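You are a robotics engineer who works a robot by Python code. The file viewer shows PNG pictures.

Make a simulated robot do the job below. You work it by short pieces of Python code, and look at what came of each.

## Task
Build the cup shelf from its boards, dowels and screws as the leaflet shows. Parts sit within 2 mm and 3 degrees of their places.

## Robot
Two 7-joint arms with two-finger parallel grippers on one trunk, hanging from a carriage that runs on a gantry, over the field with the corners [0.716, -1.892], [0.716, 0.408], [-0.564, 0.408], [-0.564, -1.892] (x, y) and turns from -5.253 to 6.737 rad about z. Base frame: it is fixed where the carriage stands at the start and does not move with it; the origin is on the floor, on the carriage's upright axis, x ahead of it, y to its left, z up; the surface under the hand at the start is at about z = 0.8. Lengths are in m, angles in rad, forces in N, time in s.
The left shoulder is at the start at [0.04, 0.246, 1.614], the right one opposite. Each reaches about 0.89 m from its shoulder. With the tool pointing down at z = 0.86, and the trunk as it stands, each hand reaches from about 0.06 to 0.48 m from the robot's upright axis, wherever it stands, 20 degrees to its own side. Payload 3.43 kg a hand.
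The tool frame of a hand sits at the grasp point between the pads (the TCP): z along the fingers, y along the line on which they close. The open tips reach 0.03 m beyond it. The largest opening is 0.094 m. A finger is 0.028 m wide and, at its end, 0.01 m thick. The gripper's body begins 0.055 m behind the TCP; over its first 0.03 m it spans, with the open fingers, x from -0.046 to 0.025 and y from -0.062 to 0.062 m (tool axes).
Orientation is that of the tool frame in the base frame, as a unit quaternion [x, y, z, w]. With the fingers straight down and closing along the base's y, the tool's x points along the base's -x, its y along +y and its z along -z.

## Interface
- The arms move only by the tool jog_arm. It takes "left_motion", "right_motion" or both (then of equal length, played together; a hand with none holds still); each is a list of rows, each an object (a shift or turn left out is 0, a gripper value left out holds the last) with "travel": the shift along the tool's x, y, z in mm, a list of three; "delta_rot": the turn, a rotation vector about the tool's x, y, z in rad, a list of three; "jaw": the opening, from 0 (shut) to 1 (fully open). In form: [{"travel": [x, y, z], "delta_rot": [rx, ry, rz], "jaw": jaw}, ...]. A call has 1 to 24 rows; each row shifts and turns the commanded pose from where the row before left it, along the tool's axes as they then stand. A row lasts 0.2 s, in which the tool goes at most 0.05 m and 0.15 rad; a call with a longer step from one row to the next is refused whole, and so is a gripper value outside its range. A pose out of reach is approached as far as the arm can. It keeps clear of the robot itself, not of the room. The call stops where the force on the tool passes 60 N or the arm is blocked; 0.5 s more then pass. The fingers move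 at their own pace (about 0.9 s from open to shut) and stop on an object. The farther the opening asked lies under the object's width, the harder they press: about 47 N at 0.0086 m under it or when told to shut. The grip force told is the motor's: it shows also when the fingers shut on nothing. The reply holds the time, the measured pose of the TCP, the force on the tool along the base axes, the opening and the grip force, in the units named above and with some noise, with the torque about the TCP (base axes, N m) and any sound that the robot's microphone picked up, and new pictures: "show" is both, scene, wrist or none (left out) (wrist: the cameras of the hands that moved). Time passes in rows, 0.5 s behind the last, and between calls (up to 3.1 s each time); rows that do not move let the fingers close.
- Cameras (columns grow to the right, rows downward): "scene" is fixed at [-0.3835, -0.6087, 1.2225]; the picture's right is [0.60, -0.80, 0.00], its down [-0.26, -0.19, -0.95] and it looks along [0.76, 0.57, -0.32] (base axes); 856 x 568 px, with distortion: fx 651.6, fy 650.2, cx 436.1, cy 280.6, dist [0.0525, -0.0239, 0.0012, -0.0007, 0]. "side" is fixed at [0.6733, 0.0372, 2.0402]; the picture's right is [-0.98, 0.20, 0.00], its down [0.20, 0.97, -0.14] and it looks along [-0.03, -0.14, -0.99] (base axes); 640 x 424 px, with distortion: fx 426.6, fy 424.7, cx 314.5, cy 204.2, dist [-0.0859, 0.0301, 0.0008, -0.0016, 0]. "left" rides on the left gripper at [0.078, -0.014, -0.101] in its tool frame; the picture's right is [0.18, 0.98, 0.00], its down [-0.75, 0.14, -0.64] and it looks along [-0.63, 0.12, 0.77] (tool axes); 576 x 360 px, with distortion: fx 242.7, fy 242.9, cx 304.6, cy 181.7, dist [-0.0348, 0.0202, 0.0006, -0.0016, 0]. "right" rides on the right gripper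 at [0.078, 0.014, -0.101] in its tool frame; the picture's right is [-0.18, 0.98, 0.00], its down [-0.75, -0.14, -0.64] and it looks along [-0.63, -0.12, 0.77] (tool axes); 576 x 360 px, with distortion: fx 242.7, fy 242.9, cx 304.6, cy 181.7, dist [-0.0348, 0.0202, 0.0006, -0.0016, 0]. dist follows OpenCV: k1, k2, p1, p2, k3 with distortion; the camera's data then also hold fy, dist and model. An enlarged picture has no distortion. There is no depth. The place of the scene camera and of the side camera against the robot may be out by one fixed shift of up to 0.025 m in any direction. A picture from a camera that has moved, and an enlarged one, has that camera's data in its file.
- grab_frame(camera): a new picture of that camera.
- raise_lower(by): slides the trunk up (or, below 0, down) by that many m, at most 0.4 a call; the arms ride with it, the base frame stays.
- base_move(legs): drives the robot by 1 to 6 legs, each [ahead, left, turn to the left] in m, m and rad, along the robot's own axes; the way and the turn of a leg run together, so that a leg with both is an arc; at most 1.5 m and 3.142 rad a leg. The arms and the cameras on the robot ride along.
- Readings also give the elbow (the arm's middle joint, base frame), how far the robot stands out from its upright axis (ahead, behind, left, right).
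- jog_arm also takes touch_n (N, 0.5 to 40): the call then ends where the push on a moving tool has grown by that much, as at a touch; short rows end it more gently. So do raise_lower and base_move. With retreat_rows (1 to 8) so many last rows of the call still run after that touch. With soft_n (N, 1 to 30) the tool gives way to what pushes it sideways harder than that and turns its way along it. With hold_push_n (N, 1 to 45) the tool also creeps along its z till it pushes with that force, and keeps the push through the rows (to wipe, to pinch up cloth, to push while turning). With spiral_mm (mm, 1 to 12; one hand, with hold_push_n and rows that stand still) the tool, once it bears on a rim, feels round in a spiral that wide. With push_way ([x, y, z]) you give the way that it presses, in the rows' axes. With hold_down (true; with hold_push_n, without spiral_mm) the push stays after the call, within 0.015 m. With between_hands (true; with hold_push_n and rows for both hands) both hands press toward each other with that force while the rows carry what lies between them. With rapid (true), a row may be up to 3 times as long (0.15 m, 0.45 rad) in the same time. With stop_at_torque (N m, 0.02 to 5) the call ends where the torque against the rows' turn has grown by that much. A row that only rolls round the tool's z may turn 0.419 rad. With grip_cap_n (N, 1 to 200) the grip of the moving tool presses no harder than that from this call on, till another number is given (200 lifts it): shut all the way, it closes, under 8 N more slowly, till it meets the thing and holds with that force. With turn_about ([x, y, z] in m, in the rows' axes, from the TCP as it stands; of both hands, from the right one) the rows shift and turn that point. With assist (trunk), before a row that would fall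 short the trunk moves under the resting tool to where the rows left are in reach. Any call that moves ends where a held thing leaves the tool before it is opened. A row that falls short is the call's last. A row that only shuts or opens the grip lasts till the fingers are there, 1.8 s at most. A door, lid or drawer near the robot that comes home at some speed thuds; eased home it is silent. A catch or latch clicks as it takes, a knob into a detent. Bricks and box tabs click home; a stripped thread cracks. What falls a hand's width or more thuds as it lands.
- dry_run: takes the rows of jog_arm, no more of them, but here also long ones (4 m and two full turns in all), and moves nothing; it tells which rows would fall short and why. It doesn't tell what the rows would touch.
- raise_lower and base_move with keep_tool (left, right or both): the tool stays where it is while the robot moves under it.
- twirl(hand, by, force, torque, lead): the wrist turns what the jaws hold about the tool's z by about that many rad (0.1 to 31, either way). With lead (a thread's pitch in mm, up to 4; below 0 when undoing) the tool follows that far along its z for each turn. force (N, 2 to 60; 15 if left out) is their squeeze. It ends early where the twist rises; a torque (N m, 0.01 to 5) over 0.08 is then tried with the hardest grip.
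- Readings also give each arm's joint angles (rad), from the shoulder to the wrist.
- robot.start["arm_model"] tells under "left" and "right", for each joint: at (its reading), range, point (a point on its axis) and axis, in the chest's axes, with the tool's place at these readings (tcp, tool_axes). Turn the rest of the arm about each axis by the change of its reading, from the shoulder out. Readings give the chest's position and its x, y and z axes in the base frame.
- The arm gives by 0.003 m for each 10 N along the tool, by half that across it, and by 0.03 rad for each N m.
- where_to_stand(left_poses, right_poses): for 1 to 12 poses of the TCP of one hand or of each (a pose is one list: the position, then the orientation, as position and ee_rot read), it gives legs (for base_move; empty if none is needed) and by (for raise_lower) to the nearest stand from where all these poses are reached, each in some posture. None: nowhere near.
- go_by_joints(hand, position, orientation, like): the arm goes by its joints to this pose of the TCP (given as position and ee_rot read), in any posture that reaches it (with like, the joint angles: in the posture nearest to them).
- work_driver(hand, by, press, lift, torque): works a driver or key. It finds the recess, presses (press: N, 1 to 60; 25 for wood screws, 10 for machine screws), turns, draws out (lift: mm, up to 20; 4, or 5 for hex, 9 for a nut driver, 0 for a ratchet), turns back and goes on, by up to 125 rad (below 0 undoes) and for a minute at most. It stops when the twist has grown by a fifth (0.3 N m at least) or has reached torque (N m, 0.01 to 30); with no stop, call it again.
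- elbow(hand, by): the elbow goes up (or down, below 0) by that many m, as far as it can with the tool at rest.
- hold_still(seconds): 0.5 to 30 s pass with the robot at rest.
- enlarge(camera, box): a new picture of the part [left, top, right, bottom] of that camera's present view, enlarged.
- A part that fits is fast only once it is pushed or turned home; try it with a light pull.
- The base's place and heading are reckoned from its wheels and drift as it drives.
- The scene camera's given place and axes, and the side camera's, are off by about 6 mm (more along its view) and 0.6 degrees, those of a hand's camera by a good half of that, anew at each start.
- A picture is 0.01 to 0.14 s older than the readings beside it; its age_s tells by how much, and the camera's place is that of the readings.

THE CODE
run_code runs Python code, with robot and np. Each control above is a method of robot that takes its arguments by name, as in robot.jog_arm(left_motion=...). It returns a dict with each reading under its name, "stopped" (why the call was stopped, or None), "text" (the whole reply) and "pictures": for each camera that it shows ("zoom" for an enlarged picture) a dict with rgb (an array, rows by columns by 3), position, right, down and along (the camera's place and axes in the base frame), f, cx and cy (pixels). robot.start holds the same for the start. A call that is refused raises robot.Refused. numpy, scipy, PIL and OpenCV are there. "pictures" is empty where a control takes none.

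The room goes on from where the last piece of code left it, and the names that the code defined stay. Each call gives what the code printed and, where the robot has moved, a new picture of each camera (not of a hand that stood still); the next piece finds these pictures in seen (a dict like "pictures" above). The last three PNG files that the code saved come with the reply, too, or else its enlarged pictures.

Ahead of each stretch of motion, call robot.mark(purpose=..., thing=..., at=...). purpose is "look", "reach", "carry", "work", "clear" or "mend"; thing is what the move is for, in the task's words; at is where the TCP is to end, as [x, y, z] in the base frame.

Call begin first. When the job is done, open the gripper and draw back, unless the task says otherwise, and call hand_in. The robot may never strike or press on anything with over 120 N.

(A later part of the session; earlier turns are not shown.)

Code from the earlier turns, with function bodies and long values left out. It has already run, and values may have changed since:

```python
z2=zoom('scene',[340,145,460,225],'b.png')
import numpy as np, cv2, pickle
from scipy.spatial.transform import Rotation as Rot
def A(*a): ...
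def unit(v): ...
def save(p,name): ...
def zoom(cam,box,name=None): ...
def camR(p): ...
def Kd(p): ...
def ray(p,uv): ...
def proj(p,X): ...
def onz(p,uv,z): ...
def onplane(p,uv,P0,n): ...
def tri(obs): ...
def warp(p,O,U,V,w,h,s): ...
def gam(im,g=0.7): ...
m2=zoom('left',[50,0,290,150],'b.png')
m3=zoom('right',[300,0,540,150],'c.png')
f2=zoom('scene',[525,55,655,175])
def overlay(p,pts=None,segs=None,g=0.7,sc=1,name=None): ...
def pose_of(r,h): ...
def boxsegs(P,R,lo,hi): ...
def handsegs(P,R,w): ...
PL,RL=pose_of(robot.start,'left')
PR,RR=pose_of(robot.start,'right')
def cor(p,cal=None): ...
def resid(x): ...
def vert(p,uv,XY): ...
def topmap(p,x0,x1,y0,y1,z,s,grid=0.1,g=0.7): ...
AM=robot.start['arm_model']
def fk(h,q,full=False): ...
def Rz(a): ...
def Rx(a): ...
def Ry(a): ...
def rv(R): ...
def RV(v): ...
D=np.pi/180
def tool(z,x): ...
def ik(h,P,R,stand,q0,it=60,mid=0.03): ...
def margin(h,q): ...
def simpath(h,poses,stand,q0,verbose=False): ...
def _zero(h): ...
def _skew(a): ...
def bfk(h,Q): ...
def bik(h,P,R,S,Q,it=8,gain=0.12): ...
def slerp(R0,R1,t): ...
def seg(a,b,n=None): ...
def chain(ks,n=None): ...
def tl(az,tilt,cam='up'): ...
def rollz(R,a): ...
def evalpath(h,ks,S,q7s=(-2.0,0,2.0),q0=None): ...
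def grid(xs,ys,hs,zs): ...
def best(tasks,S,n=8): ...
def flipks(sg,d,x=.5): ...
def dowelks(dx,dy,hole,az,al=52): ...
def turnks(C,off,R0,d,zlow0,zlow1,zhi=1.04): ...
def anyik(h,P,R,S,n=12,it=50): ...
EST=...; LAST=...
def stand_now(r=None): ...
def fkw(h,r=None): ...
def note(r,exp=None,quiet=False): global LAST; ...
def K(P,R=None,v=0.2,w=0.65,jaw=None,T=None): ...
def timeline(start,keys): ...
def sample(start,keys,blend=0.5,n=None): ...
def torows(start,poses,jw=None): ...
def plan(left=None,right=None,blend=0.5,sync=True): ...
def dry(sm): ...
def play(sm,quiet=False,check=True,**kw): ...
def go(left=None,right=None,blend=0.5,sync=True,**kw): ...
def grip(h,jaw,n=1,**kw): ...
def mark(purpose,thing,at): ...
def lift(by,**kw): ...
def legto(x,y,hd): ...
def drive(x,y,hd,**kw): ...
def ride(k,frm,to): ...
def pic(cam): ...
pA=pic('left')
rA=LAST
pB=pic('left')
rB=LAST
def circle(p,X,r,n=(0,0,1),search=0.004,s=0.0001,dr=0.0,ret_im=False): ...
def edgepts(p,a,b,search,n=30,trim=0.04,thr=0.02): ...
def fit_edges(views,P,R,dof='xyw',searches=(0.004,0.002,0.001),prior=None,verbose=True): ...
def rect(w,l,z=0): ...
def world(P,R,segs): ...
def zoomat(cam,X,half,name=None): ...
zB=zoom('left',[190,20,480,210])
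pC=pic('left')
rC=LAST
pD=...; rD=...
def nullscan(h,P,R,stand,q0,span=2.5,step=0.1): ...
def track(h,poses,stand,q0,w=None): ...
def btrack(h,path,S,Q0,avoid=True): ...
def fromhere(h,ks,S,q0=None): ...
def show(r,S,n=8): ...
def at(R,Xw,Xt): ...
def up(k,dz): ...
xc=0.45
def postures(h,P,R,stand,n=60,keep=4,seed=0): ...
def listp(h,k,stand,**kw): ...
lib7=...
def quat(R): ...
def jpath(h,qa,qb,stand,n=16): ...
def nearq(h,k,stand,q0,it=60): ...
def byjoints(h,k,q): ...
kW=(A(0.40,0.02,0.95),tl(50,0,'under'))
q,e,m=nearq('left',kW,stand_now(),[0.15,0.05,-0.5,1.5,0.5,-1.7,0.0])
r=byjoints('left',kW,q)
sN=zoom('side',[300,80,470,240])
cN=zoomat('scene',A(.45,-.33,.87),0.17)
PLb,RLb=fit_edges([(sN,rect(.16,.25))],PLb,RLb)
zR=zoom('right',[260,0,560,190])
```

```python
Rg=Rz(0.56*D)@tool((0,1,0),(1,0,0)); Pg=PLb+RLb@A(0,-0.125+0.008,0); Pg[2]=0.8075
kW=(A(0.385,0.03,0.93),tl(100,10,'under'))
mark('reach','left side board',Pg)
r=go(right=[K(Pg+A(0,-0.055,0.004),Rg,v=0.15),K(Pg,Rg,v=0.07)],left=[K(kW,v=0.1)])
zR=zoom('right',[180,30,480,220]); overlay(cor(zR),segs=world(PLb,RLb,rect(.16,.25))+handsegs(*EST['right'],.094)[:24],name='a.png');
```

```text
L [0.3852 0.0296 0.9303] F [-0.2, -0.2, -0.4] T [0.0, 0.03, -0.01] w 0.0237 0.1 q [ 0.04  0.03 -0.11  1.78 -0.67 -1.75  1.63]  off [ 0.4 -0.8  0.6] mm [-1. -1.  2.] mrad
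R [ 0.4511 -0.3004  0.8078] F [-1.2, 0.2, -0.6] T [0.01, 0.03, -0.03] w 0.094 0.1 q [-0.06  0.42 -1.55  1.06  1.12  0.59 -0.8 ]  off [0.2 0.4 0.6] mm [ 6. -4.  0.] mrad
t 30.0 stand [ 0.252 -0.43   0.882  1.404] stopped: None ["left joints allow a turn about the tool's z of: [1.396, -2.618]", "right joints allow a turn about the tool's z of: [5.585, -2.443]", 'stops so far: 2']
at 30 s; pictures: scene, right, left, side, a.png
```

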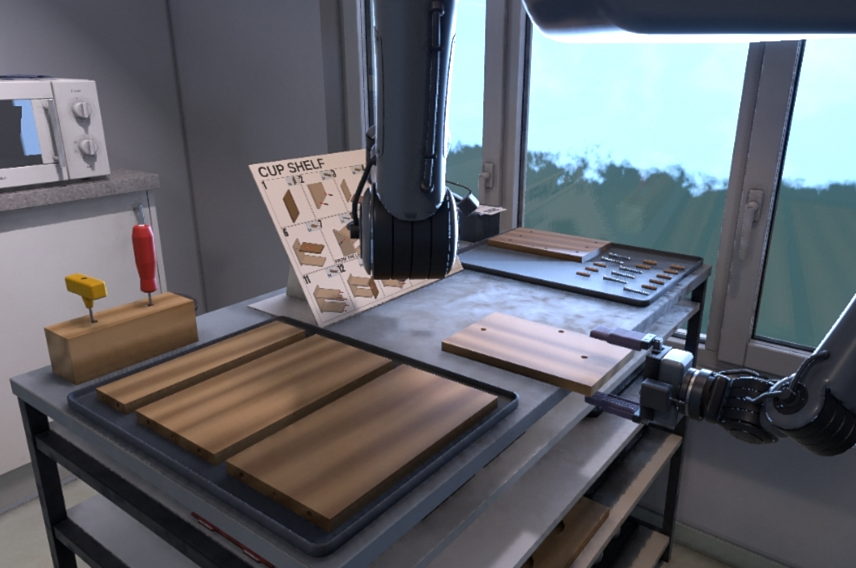

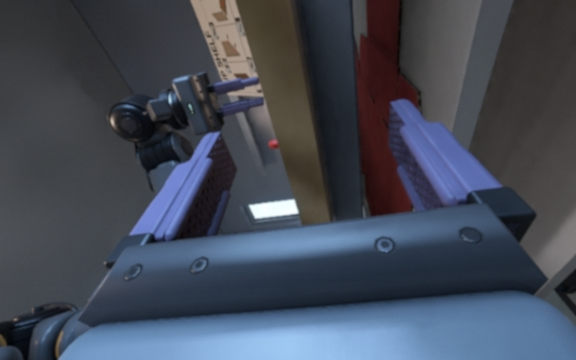

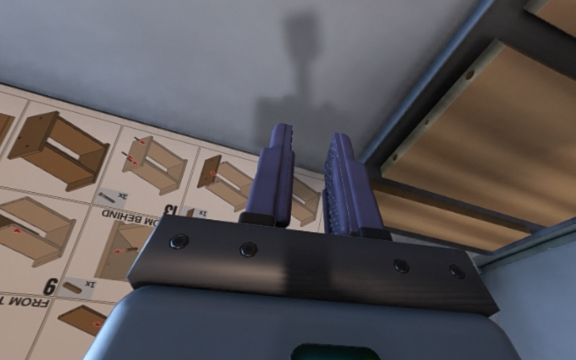

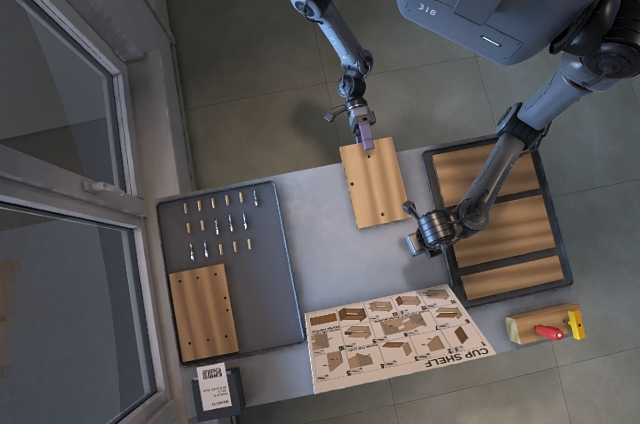

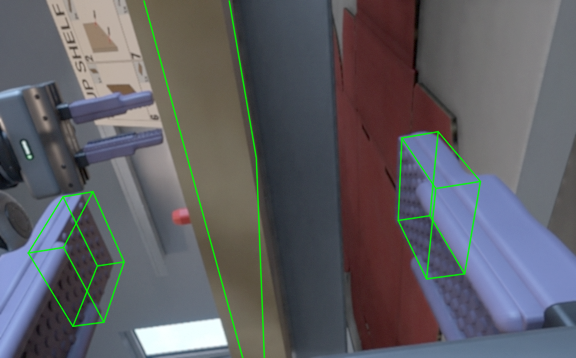

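```python
mark('carry','left side board',Pg)
r=grip('right',0.0)
r=go(right=[K(Pg+A(0,0,0.05),Rg,v=0.08)])
cN=zoomat('scene',A(.45,-.2,.86),0.2)
overlay(cor(cN),segs=world(PLb+A(0,0,.05),RLb,rect(.16,.25)),name='a.png');
```

```text
L [0.3852 0.0294 0.9304] F [0.1, -0.3, 0.7] T [0.01, 0.02, 0.0] w 0.0237 0.2 q [ 0.04  0.03 -0.11  1.78 -0.67 -1.75  1.63]  off [ 0.1 -0.5  0.1] mm [-1. -1.  1.] mrad
R [ 0.4507 -0.3004  0.8081] F [-0.9, 0.5, 3.4] T [-0.22, -0.08, -0.09] w 0.0203 46.6 q [-0.06  0.42 -1.55  1.07  1.12  0.58 -0.8 ]  off [-0.9  0.   0.5] mm [ 3. -2.  0.] mrad
t 31.1 stand [ 0.252 -0.43   0.882  1.404] stopped: None ["right joints allow a turn about the tool's z of: [5.585, -2.443]", 'stops so far: 2']
L [0.3851 0.0292 0.9304] F [0.0, -0.2, 0.0] T [0.0, 0.03, 0.01] w 0.0237 0.1 q [ 0.04  0.03 -0.11  1.78 -0.67 -1.75  1.63]  off [-0.2 -0.3  0. ] mm [-0. -0.  0.] mrad
R [ 0.4509 -0.301   0.8568] F [-1.5, 0.9, -4.7] T [-0.56, -0.03, 0.03] w 0.0203 46.9 q [ 0.01  0.58 -1.67  1.38  1.12  0.43 -0.92]  off [-0.3 -0.7 -1.3] mm [-8. -0. -1.] mrad
t 33.1 stand [ 0.252 -0.43   0.882  1.404] stopped: None ["right joints allow a turn about the tool's z of: [5.236, -2.269]", 'stops so far: 2']
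at 33 s; pictures: scene, right, side, a.png
```

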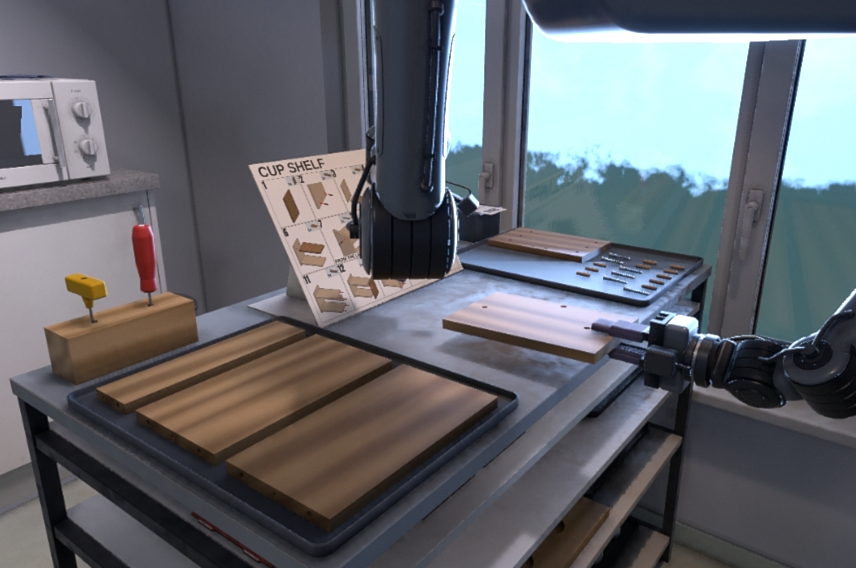

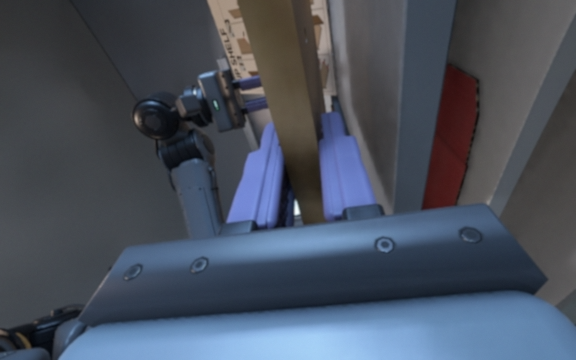

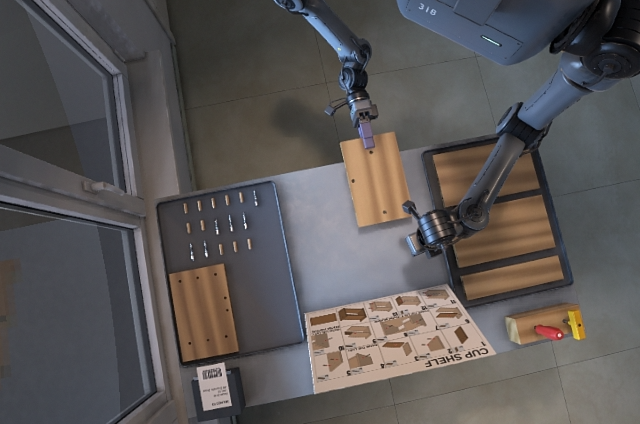

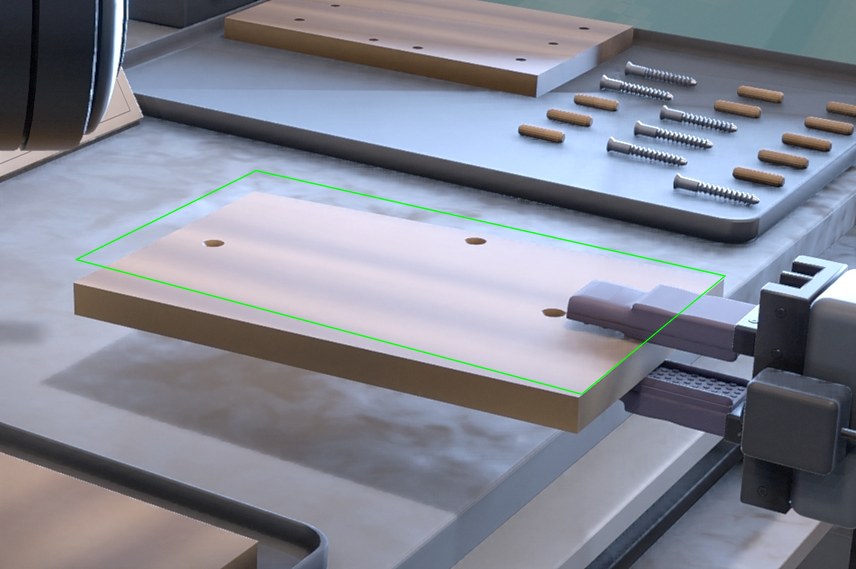

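```python
P0,R0=EST['right']; Pc=Pg+A(0,0,-0.001); Rb=R0
ks=[K(Pc+A(0,0,dz),rollz(Rb,a),v=0.1,w=0.72) for a,dz in ((25,0.075),(60,0.098),(120,0.098),(155,0.07),(180,0.022))]
r=go(right=ks,blend=0.4)
cN=zoomat('scene',A(.45,-.2,.84),0.2)
overlay(cor(cN),segs=world(PLb+A(0,0,.02),RLb,rect(.16,.25)),name='a.png');
```

```text
L [0.3851 0.0291 0.9304] F [-1.0, 0.0, 0.5] T [-0.01, 0.01, 0.03] w 0.0237 0.0 q [ 0.04  0.02 -0.11  1.78 -0.67 -1.76  1.63]  off [-0.1 -0.1  0. ] mm [-0. -0.  0.] mrad
R [ 0.4524 -0.3003  0.8296] F [0.5, -0.3, -4.3] T [-0.54, -0.06, -0.01] w 0.0203 46.9 q [-0.29  0.5  -1.1   1.35  0.63  0.71  1.96]  off [1.4 0.3 1.1] mm [ 1.  8. -3.] mrad
t 39.1 stand [ 0.252 -0.431  0.882  1.403] stopped: None ["right joints allow a turn about the tool's z of: [2.269, -5.411]", 'stops so far: 2']
at 39 s; pictures: scene, right, side, a.png
```

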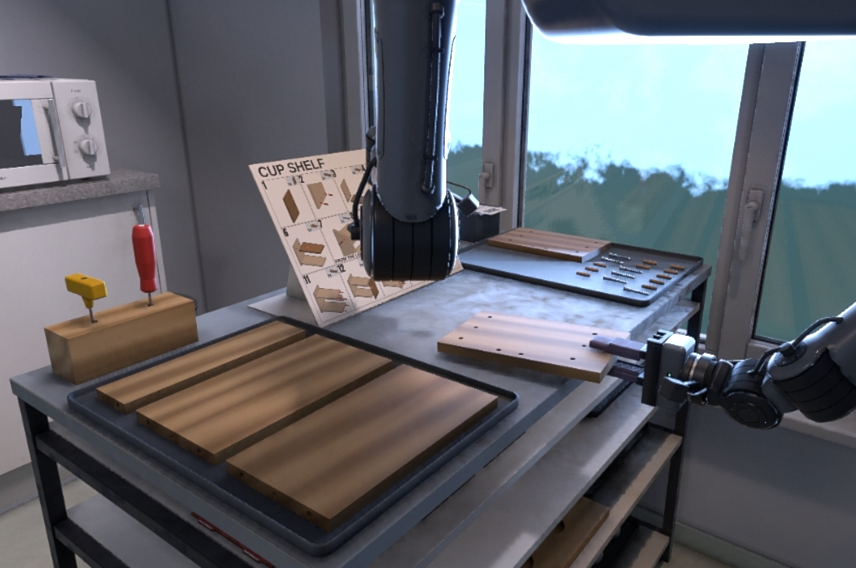

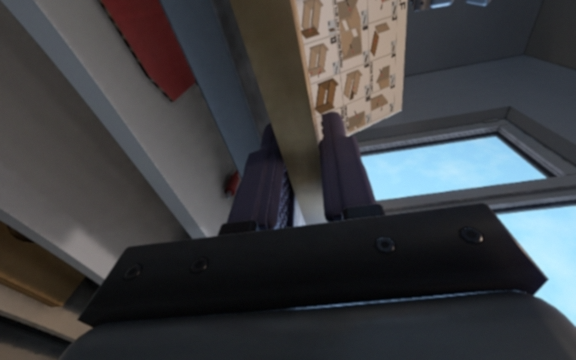

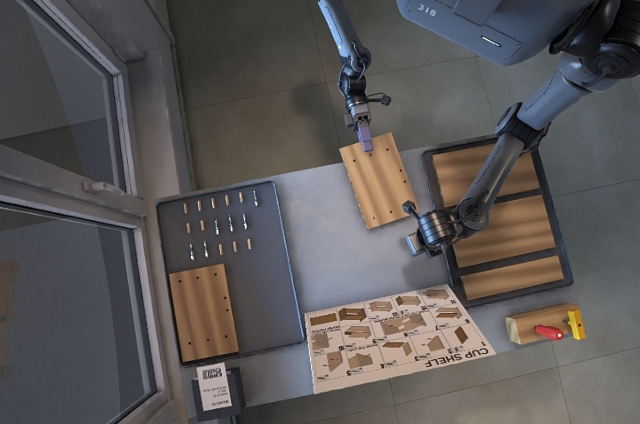

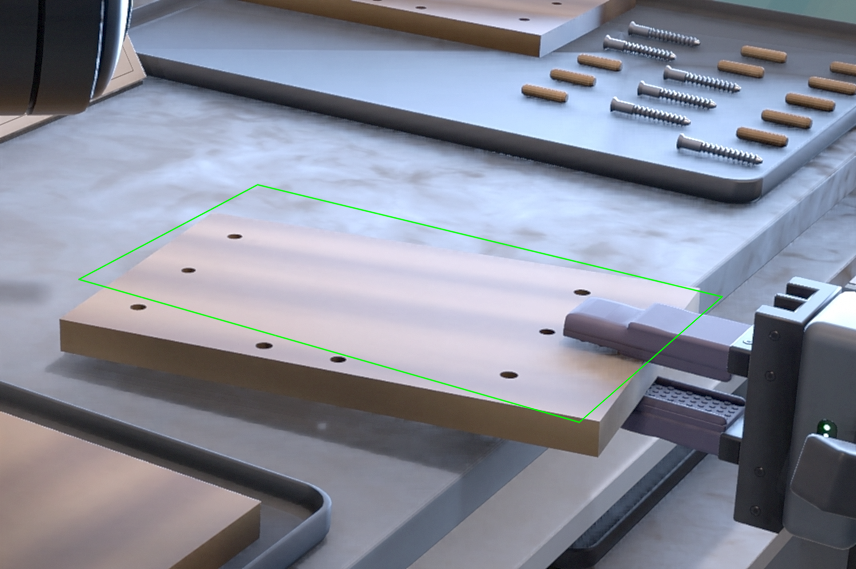

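```python
sN=zoom('side',[300,115,470,245])
c=onz(cor(sN),[(0,0)],0.83)
cs=[tri([(cor(cN),a),(cor(pic('side')),b)])[0] for a,b in [((599,421),(391,132)),((60,319),(418,210))]]; print(cs)
dv=cs[1]-cs[0]; yaw=np.arctan2(-dv[0],dv[1]); R0=Rz(yaw)@Rx(np.arcsin(dv[2]/0.25)); P0=(cs[0]+cs[1])/2+R0@A(.08,0,0)
Pb,Rb_=fit_edges([(sN,rect(.16,.25)),(cN,rect(.16,.25))],P0,R0,dof='xyzuvw',searches=(0.005,0.003,0.0015))
overlay(cor(sN),segs=world(Pb,Rb_,rect(.16,.25))+handsegs(*EST['right'],.02)[:24],name='a.png');overlay(cor(cN),segs=world(Pb,Rb_,rect(.16,.25)),name='b.png');
```

```text
[array([ 0.3739, -0.3168,  0.8361]), array([ 0.3445, -0.0712,  0.8255])]
fit [ 0.4376 -0.1825  0.8307] rpy [-2.15  0.19  7.38] n 213 inl 0.85 med px 0.25
at 39 s; pictures: a.png, b.png
```

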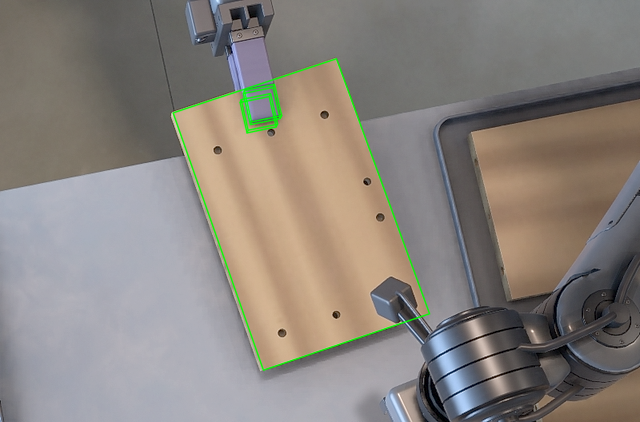

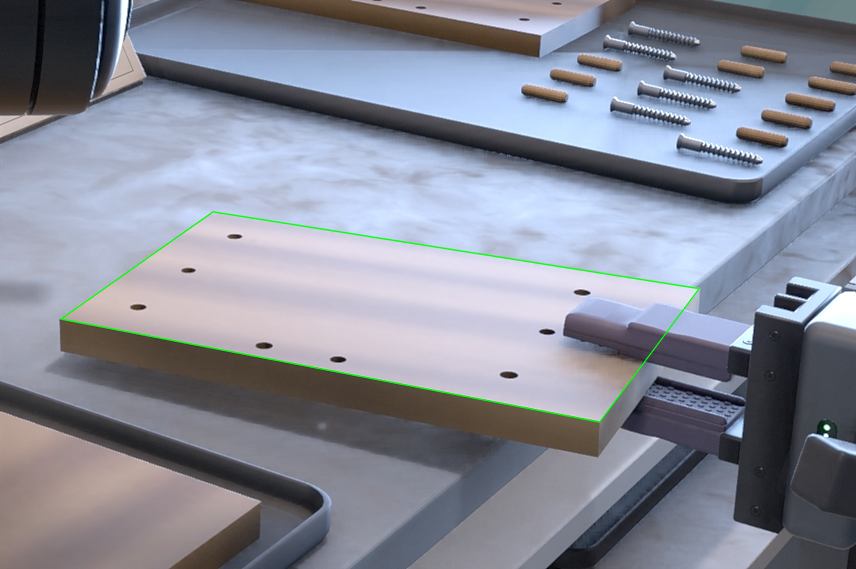

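```python
P0,R0=EST['right']; Rn=Rx(1.6*D)@Rz(-7.38*D)@R0; Pn=A(0.451,-0.301,0.8078)
mark('carry','left side board',Pn)
r=go(right=[K(Pn+A(0,0,0.005),Rn,v=0.04,w=0.25),K(Pn,Rn,v=0.012)],blend=0.3)
mark('clear','left side board',Pn-Rn[:,2]*0.06)
r=go(right=[K(None,None,T=0.6,jaw=0.45),K(Pn-Rn[:,2]*0.06+A(0,0,0.003),Rn,v=0.1)],blend=0.2)
sN=zoom('side',[300,115,470,245]); cN=zoomat('scene',A(.45,-.2,.82),0.17)
PLb,RLb=fit_edges([(sN,rect(.16,.25)),(cN,rect(.16,.25))],A(0.452,-0.183,0.8148),np.eye(3),dof='xyzw',searches=(0.005,0.003,0.0015))
# the finger's pad, rectified
ims=[]
for p,(P,R) in ((z2,(PL,RL)),(f2,(PR,RR))):
    im=gam(warp(cor(p),P+R@A(.025,.047,-.05),-R[:,0],R[:,2],500,900,1e-4),0.45).copy()
    for x in (-.014,0,.014): cv2.line(im,(int((.025-x)*1e4),0),(int((.025-x)*1e4),899),(0,255,0),1)
    for z in (0,.03): cv2.line(im,(0,int((.05+z)*1e4)),(499,int((.05+z)*1e4)),(0,255,0),1)
    ims.append(im)
save(np.hstack(ims),'a.png')
```

```text
L [0.3851 0.0291 0.9304] F [-0.7, 0.7, -0.7] T [-0.02, -0.01, -0.01] w 0.0237 0.1 q [ 0.04  0.02 -0.11  1.78 -0.67 -1.76  1.63]  off [ 0. -0.  0.] mm [-0. -0.  0.] mrad
R [ 0.4506 -0.3008  0.8081] F [-1.3, -0.3, -2.2] T [-0.37, -0.08, -0.01] w 0.0203 47.0 q [-0.34  0.34 -1.    1.16  0.7   0.83  2.  ]  off [-0.4  0.2  0.3] mm [11. -8.  4.] mrad
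t 40.8 stand [ 0.252 -0.431  0.882  1.403] stopped: None ["right joints allow a turn about the tool's z of: [2.443, -5.411]", 'stops so far: 2']
L [0.3851 0.0291 0.9304] F [0.7, -0.9, 0.1] T [-0.02, 0.01, 0.0] w 0.0237 0.2 q [ 0.04  0.02 -0.11  1.78 -0.67 -1.76  1.63]  off [ 0. -0.  0.] mm [-0. -0.  0.] mrad
R [ 0.4434 -0.3619  0.8088] F [-0.5, 0.1, 0.8] T [-0.04, 0.01, 0.03] w 0.0423 0.0 q [-0.45  0.39 -0.97  1.2   0.74  0.89  2.01]  off [-0.2 -1.4 -0.5] mm [-9.  0.  3.] mrad
t 43.6 stand [ 0.252 -0.431  0.882  1.403] stopped: None ["right joints allow a turn about the tool's z of: [2.443, -5.411]", 'stops so far: 2']
fit [ 0.4516 -0.1827  0.815 ] rpy [0.   0.   0.07] n 237 inl 0.65 med px 0.62
at 44 s; pictures: scene, right, side, a.png
```

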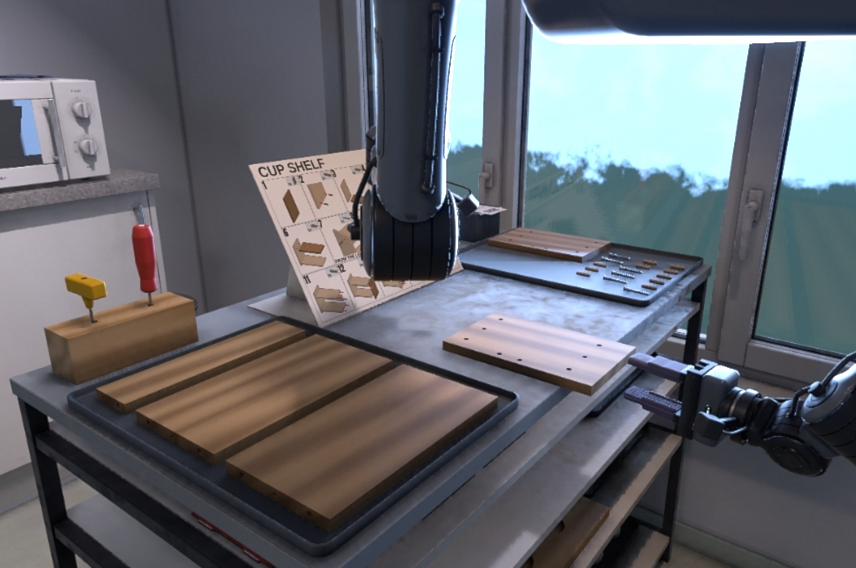

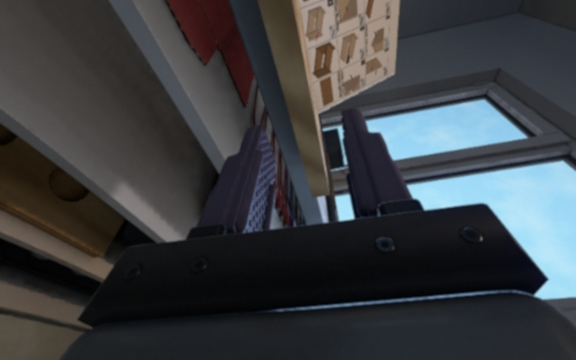

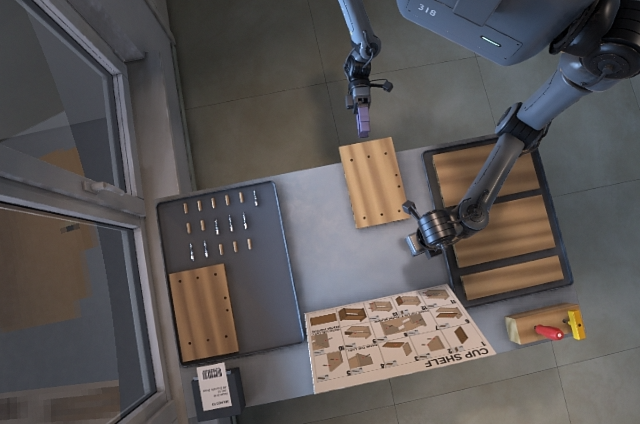

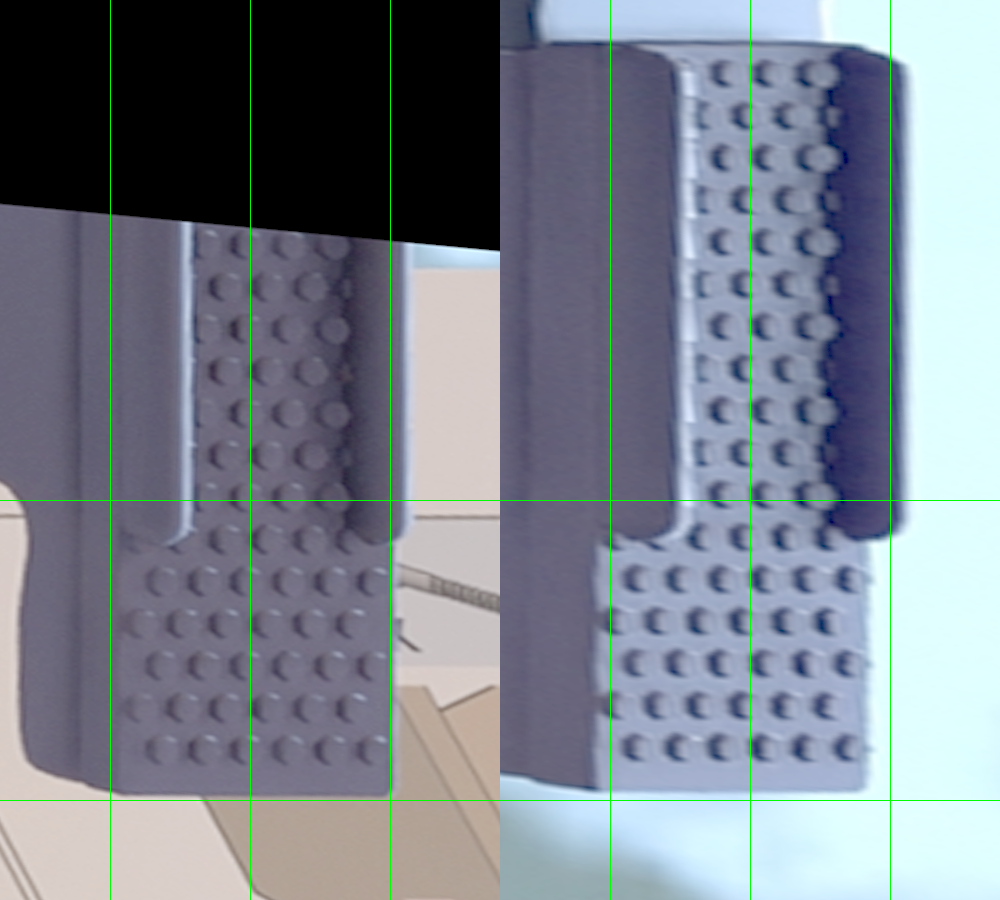

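```python
lib8 = r'''
def _boxpts(lo,hi,n=(2,2,2)):
    return np.array([[x,y,z] for x in np.linspace(lo[0],hi[0],n[0]) for y in np.linspace(lo[1],hi[1],n[1]) for z in np.linspace(lo[2],hi[2],n[2])])
def handpts(h,w):
    cy=-0.014 if h=='left' else 0.014; parts={}
    parts['tips']=np.vstack([_boxpts((-.014,s*w/2,0),(.014,s*(w/2+.010),.03),(3,2,3)) for s in (1,-1)])
    parts['fingers']=np.vstack([_boxpts((-.016,s*w/2,-.055),(.016,s*(w/2+.016),0),(2,2,4)) for s in (1,-1)])
    parts['body']=np.vstack([_boxpts((-.025,-.056,-.11),(.025,.056,-.055),(3,7,3)),_boxpts((-.047,-.022,-.095),(-.02,.022,-.055),(2,3,2))])
    a=np.linspace(0,2*np.pi,12,endpoint=False)
    parts['wrist']=np.array([[r*np.cos(t),r*np.sin(t),z] for z,r in ((-.12,.042),(-.15,.045),(-.19,.062),(-.23,.05)) for t in a])
    parts['cam']=np.array([[.087,cy,-.111]])+0.024*np.array([unit(v) for v in _boxpts((-1,-1,-1),(1,1,1),(3,3,3)) if np.any(v)])
    return parts
OBS={'table':(A(.518,.05,.7875),np.eye(3),A(.589,.313,.012)),
     'tray1':(A(.113,-.009,.807),np.eye(3),A(.183,.241,.012)),
     'rimS':(A(.922,-.248,.807),np.eye(3),A(.182,.003,.008)),'rimW':(A(.743,-.008,.807),np.eye(3),A(.003,.243,.008)),
     'sideR':(A(1.0095,.0925,.811),np.eye(3),A(.08,.125,.008)),
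     'leaflet':(A(.518,.229,.933),Rx(-29.8*D),A(.211,.003,.152)),
     'block':(A(.066,.315,.834),np.eye(3),A(.095,.036,.036)),'parcel':(A(.99,.30,.83),np.eye(3),A(.07,.06,.04)),
     'window':(A(1.3,0,1.3),np.eye(3),A(.12,2,1.3))}
def sdf(X,o):
    d=np.abs((X-o[0])@o[1])-o[2]; return np.linalg.norm(np.maximum(d,0),axis=1)+np.minimum(d.max(1),0)
def clear(h,poses,w=0.094,obs=None,skip=(),n=4,extra=None):
    obs={**OBS,**(obs or {})}; parts=handpts(h,w); res=[]
    if extra is not None: parts['load']=extra
    for pn,pts in parts.items():
        X=np.array([pts@R.T+P for P,R in poses])
        for on,o in obs.items():
            if on in skip or (pn,on) in skip: continue
            d=sdf(X.reshape(-1,3),o).reshape(len(poses),-1).min(1); res.append((round(float(d.min()),4),pn,on,int(d.argmin())))
    return sorted(res)[:n]
def verify(sm,w=None,obs=None,skip=(),extra=None):
    for h,(poses,jw) in sm.items():
        M,Q,E=btrack(h,poses,[stand_now()],LAST[h+'_joint angles'])
        print(h,len(poses),'rows; margin',M.min().round(2),'at',int(M.argmin()),'q end',np.round(Q[-1,0],2),'elbow z min',E[:,0,2].min().round(2))
        print('    ',clear(h,poses,(w or {}).get(h,LAST[h+'_grip_width']),obs,skip,extra=(extra or {}).get(h)))
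def via(h,qa,qb,n=10,bump=0,v=0.22,w=0.7,jaw=None,stand=None):
    ps=jpath(h,qa,qb,stand or stand_now(),n)
    return [K(P+A(0,0,bump*np.sin(np.pi*(i+1)/n)),R,v=v,w=w,jaw=jaw) for i,(P,R) in enumerate(ps)]
CA=A(-.014,0,.03)
'''
open('lib8.py','w').write(lib8); exec(lib8)
ZF=0.8035
OBS['sideL']=(PLb-A(0,0,.008),RLb,A(.08,.125,.008))
al=52
kpick=at(tl(90,al,'up'),A(.847,-.2154-.015+.006,ZF),CA)
khov=(kpick[0]+A(0,-0.005,0.035),kpick[1])
qh,e,m=nearq('right',khov,stand_now(),[0.67,0.91,-1.55,1.16,0.08,0.28,-2.08]); print(qh,e,m)
ks=via('right',LAST['right_joint angles'],qh,10,bump=0.02,w=1.05,jaw=0.24); ks[-1]=K(khov,w=1.05)
sm=plan(right=ks); verify(sm); print(np.array([p for p,_ in sm['right'][0]])[::3])
```

```text
[ 0.4836  0.998  -1.1897  1.3377 -0.1287  0.2037 -2.2287] 8.578659820624002e-11 0.7732498250643389
right 26 rows; margin 0.27 at 25 q end [ 1.12  0.93 -2.29  1.31  0.43  0.15 -1.73] elbow z min 1.1
     [(-0.012, 'tips', 'table', 14), (-0.0074, 'tips', 'sideL', 6), (-0.005, 'fingers', 'sideL', 7), (-0.0047, 'fingers', 'table', 16)]
[[ 0.4472 -0.3591  0.8087]
 [ 0.4856 -0.3315  0.8081]
 [ 0.5326 -0.3021  0.8095]
 [ 0.581  -0.2778  0.8133]
 [ 0.6312 -0.259   0.8189]
 [ 0.6836 -0.2459  0.8266]
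 [ 0.7382 -0.2391  0.8369]
 [ 0.7945 -0.2389  0.8511]
 [ 0.8422 -0.2438  0.8664]]
at 44 s; pictures: none, as the robot has not moved
```

```python
lib9 = r'''
def bez(pts,t):
    pts=[np.asarray(p,float) for p in pts]
    while len(pts)>1: pts=[a+(b-a)*t for a,b in zip(pts[:-1],pts[1:])]
    return pts[0]
def arc(h,ka,kb,qa,qb,ctrl=(),n=12,v=0.22,w=0.7,jaw=None,ease=(0,1),stand=None):
    """place along a Bezier curve, the turn as a joint move would make it"""
    st=stand or stand_now(); qa=np.array(qa,float); qb=np.array(qb,float); out=[]
    Ra=Rz(st[2])@fk(h,qa)[1]; Rb=Rz(st[2])@fk(h,qb)[1]; ea=rv(ka[1]@Ra.T); eb=rv(kb[1]@Rb.T)
    for t in np.arange(1,n+1)/n:
        u=np.clip((t-ease[0])/(ease[1]-ease[0]),0,1)
        R=RV(ea*(1-u)+eb*u)@Rz(st[2])@fk(h,qa+(qb-qa)*u)[1]
        out.append(K(bez([ka[0],*ctrl,kb[0]],t),R,v=v,w=w,jaw=jaw))
    return out
def Q_(h): return np.array(LAST[h+'_joint angles'])
def needs_rapid(sm):
    for h,s in sm.items():
        for r in torows(EST[h],s[0]):
            if np.linalg.norm(r['travel'])>49.9 or np.linalg.norm(r['delta_rot'])>0.1499: return True
    return False
def run(sm,**kw):
    if needs_rapid(sm): kw['rapid']=True
    return play(sm,**kw)
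'''
open('lib9.py','w').write(lib9); exec(lib9)
ks=arc('right',EST['right'],khov,Q_('right'),qh,ctrl=[A(.52,-.40,.90),A(.80,-.31,.93)],w=1.15,jaw=0.24)
sm=plan(right=ks); verify(sm,w={'right':.03})
M,Q,E=btrack('right',sm['right'][0],[stand_now()],Q_('right')); print(Q[::4,0])
```

```text
right 24 rows; margin 0.62 at 0 q end [ 0.85  1.01 -1.8   1.34  0.17  0.2  -1.96] elbow z min 1.11
     [(0.0238, 'tips', 'sideL', 0), (0.0272, 'tips', 'rimS', 21), (0.039, 'tips', 'table', 23), (0.0405, 'fingers', 'rimS', 23)]
[[-0.4393  0.417  -0.9861  1.2169  0.7469  0.8765  1.9687]
 [-0.2955  0.7331 -1.2263  1.4783  0.8433  0.6519  1.3275]
 [-0.0501  1.0035 -1.3864  1.6415  0.7753  0.4956  0.5989]
 [ 0.2333  1.1505 -1.4788  1.6524  0.585   0.4179 -0.1118]
 [ 0.5187  1.1646 -1.5701  1.5501  0.3547  0.365  -0.86  ]
 [ 0.7647  1.0744 -1.7151  1.4004  0.1962  0.2683 -1.6342]]
at 44 s; pictures: none, as the robot has not moved
```

```python
mark('reach','dowel',kpick[0])
r=run(sm)
dpos=A(.847,-.2154,.807)
hz=zoomat('right',dpos,0.05); hr=pic('right'); rH=LAST
def cyl(C,d,r,l):
    d=unit(d); u=unit(np.cross(d,[0,0,1])) if abs(d[2])<0.9 else A(1,0,0); v=np.cross(d,u); a=np.linspace(0,2*np.pi,17)
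    ring=lambda c:[(c+r*(u*np.cos(a[i])+v*np.sin(a[i])),c+r*(u*np.cos(a[i+1])+v*np.sin(a[i+1]))) for i in range(16)]
    return ring(C-d*l/2)+ring(C+d*l/2)
overlay(cor(hz),segs=cyl(dpos,(0,1,0),.004,.03)+handsegs(*EST['right'],LAST['right_grip_width'])[:24],sc=1.5,name='a.png')
cN=zoomat('scene',dpos+A(0,0,.02),0.08); overlay(cor(cN),segs=cyl(dpos,(0,1,0),.004,.03)+handsegs(*EST['right'],LAST['right_grip_width'])[:24],name='b.png');
```

```text
L [0.3851 0.0291 0.9304] F [-0.4, 0.0, 0.1] T [0.04, 0.03, 0.0] w 0.0237 0.2 q [ 0.04  0.02 -0.11  1.78 -0.67 -1.75  1.63]  off [ 0.  -0.   0.1] mm [-0. -0.  0.] mrad
R [ 0.8468 -0.2442  0.8674] F [-0.5, 0.1, 1.3] T [-0.01, -0.01, 0.03] w 0.0223 0.1 q [ 0.87  1.01 -1.83  1.34  0.19  0.19 -1.95]  off [-0.5  0.4 -1.2] mm [-3. -4. -5.] mrad
t 48.9 stand [ 0.252 -0.431  0.882  1.404] stopped: None ["right joints allow a turn about the tool's z of: [6.283, -1.396]", 'stops so far: 2']
at 49 s; pictures: scene, right, side, a.png, b.png
```

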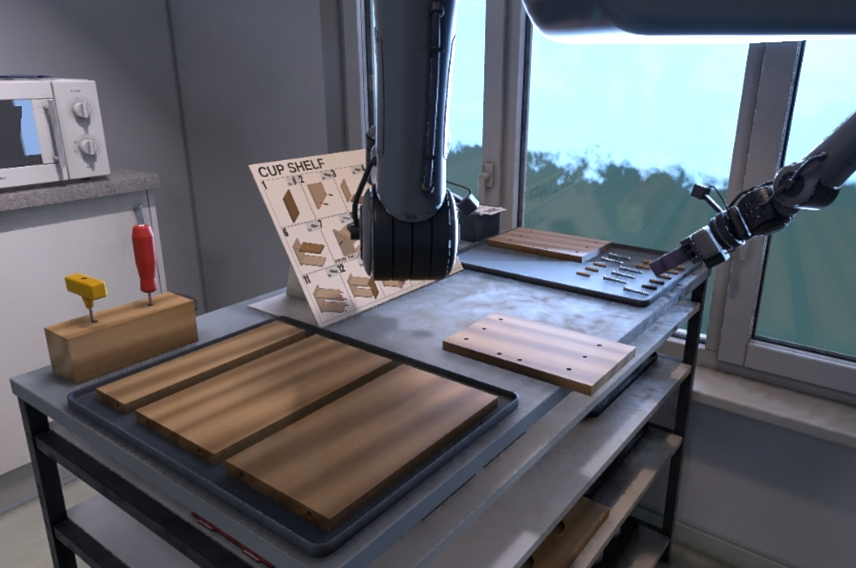

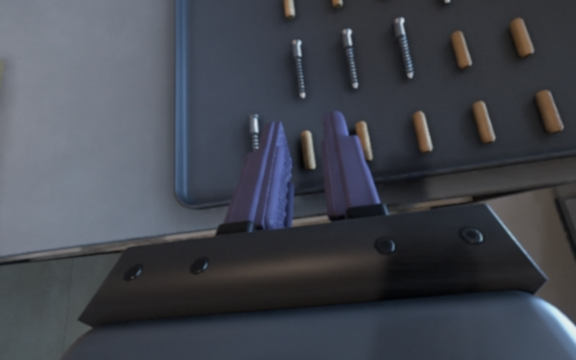

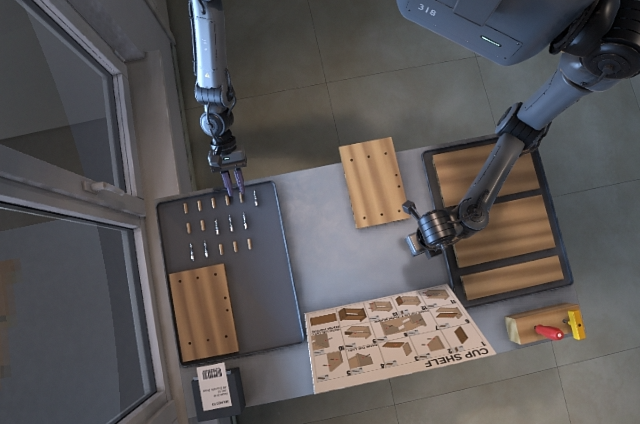

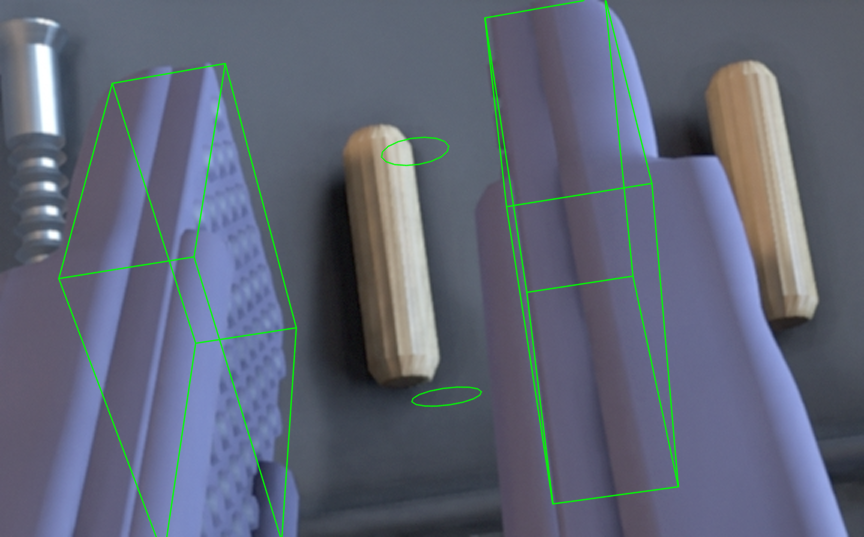

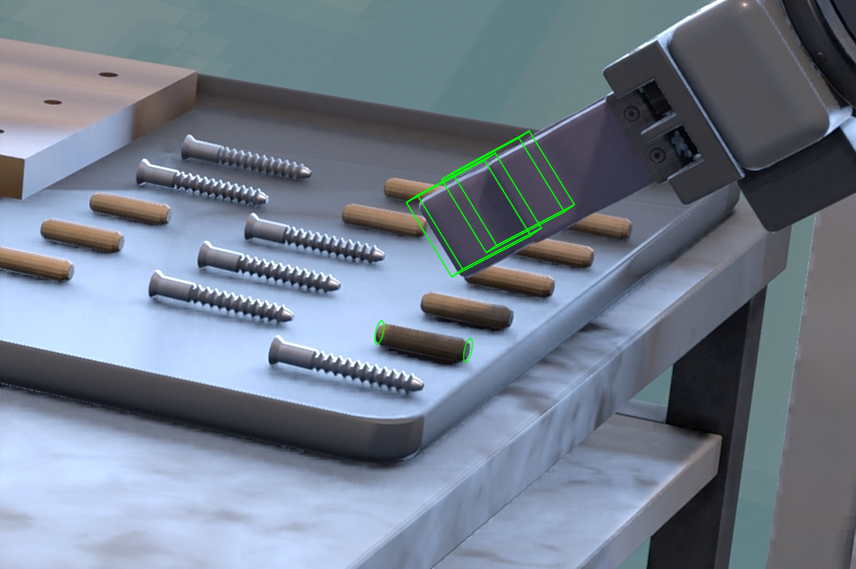

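```python
hl=zoom('left',[262,112,358,172]); hq=zoom('right',[258,104,354,164])
def gridim(p,sc=2,g=0.55,step=50):
    im=cv2.resize(gam(p['rgb'],g),None,fx=sc,fy=sc,interpolation=cv2.INTER_CUBIC); ov=im.copy()
    H,W=p['rgb'].shape[:2]
    for u in range(0,W,step): cv2.line(ov,(int((u+.5)*sc),0),(int((u+.5)*sc),H*sc),(255,255,0),1); cv2.putText(im,str(u),(int(u*sc)+2,10),0,.35,(255,255,0),1)
    for v in range(0,H,step): cv2.line(ov,(0,int((v+.5)*sc)),(W*sc,int((v+.5)*sc)),(255,255,0),1); cv2.putText(im,str(v),(2,int(v*sc)-2),0,.35,(255,255,0),1)
    return cv2.addWeighted(im,.8,ov,.2,0)
save(gridim(hl),'a.png'); save(gridim(hq),'b.png')
# the cameras' mounts as the pictures' data give them
for h,lst in (('left',[(robot.start['pictures']['left'],robot.start),(pA,rA),(pB,rB),(pC,rC),(pD,rD),(hl,LAST)]),('right',[(robot.start['pictures']['right'],robot.start),(hr,rH)])):
    for p,r_ in lst:
        P,R=pose_of(r_,h); P2,R2=fkw(h,r_)
        print(h,R.T@(p['position']-P),rv(R.T@camR(p)),'|',R2.T@(p['position']-P2),rv(R2.T@camR(p)))
```

```text
left [ 0.0762 -0.0145 -0.1019] [-0.5782 -0.4817  1.326 ] | [ 0.0777 -0.0159 -0.1016] [-0.5814 -0.4832  1.325 ]
left [ 0.0776 -0.0142 -0.1002] [-0.5788 -0.4822  1.3267] | [ 0.0781 -0.0142 -0.1001] [-0.5803 -0.4818  1.3245]
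left [ 0.0759 -0.0149 -0.1005] [-0.5783 -0.4806  1.3238] | [ 0.0768 -0.0141 -0.102 ] [-0.5816 -0.4811  1.3248]
left [ 0.077  -0.0155 -0.1007] [-0.5823 -0.4815  1.3276] | [ 0.0775 -0.0144 -0.1029] [-0.5778 -0.4825  1.327 ]
left [ 0.0783 -0.0156 -0.1016] [-0.5795 -0.4805  1.326 ] | [ 0.0788 -0.0153 -0.1034] [-0.5789 -0.4817  1.3271]
left [ 0.0767 -0.0154 -0.1   ] [-0.5803 -0.479   1.3259] | [ 0.0758 -0.0147 -0.0998] [-0.5817 -0.4799  1.3283]
right [ 0.0784  0.0141 -0.1029] [-0.507  -0.6054  1.6803] | [ 0.078   0.0136 -0.1024] [-0.5077 -0.6079  1.6784]
right [ 0.0773  0.014  -0.1023] [-0.5038 -0.6093  1.6763] | [ 0.0775  0.0133 -0.1005] [-0.5066 -0.6088  1.6769]
at 49 s; pictures: a.png, b.png
```

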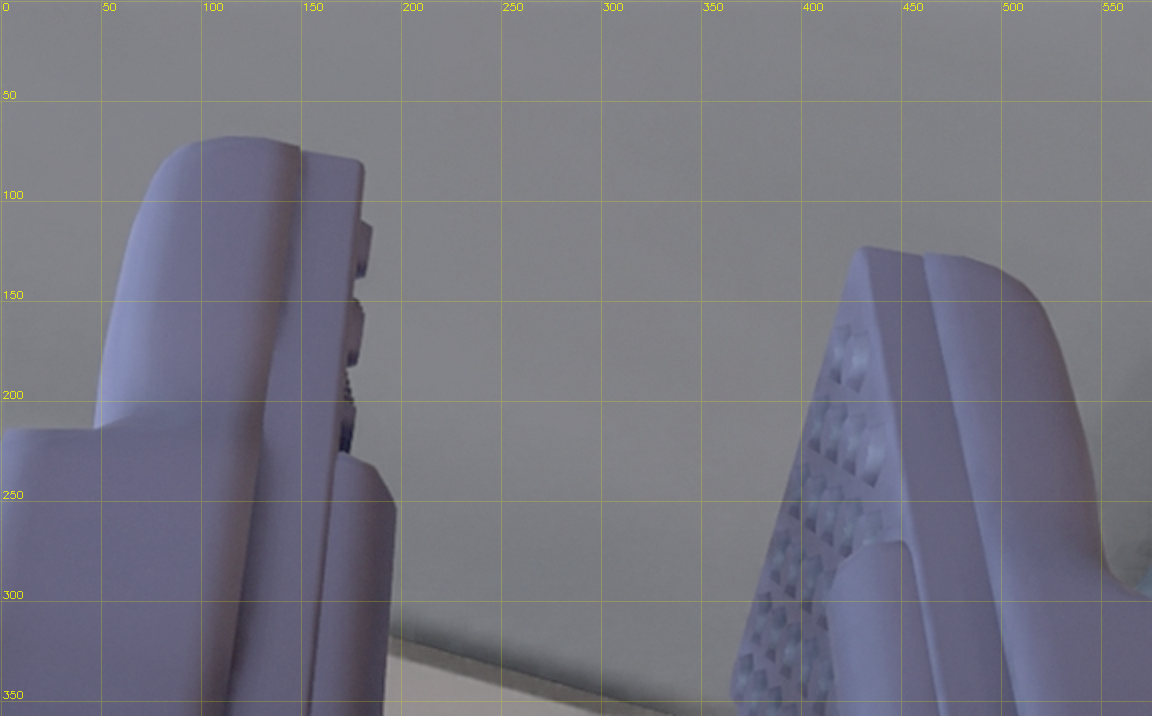

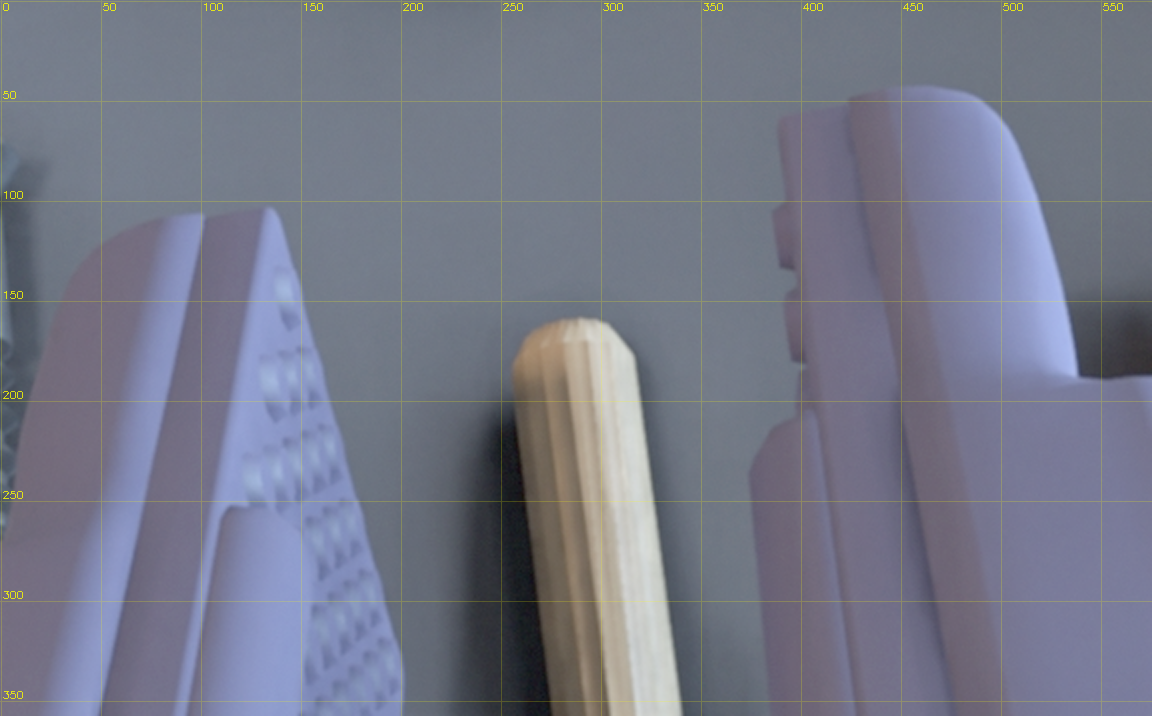

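```python
print(seen.keys())
hl2=zoom('left',[150,190,490,360]); hq2=zoom('right',[110,180,500,360])
save(np.vstack([gridim(hl2,sc=2,g=0.5),gridim(hq2,sc=2,g=0.5)]),'a.png')
def crop(p,u,v,h=40,sc=5,g=0.55):
    u,v=int(u),int(v); im=cv2.copyMakeBorder(gam(p['rgb'],g),h,h,h,h,cv2.BORDER_CONSTANT)[v:v+2*h+1,u:u+2*h+1]
    im=cv2.resize(im,None,fx=sc,fy=sc,interpolation=cv2.INTER_CUBIC); ov=im.copy()
    for k in range(-h,h+1):
        c=int((k+h+.5)*sc)
        if (u+k)%10==0: cv2.line(ov,(c,0),(c,im.shape[0]),(255,255,0),1); [cv2.putText(i,str(u+k),(c+1,10),0,.33,(255,255,0),1) for i in (im,ov)]
        if (v+k)%10==0: cv2.line(ov,(0,c),(im.shape[1],c),(255,255,0),1); [cv2.putText(i,str(v+k),(1,c-2),0,.33,(255,255,0),1) for i in (im,ov)]
    return cv2.addWeighted(im,.8,ov,.2,0)
save(np.vstack([np.hstack([crop(zB,95,185,30),crop(zB,388,235,30),crop(m2,432,280,30)]),np.hstack([crop(zR,85,200,30),crop(zR,402,140,30),crop(m3,218,248,30)])]),'b.png')
print(hl['position'],hl['along'],hl['right'])
```

```text
dict_keys(['scene', 'right', 'left', 'side'])
[ 0.4164 -0.0596  1.0158] [-0.2489  0.7201 -0.6478] [-0.9358 -0.3513 -0.031 ]
at 49 s; pictures: a.png, b.png
```

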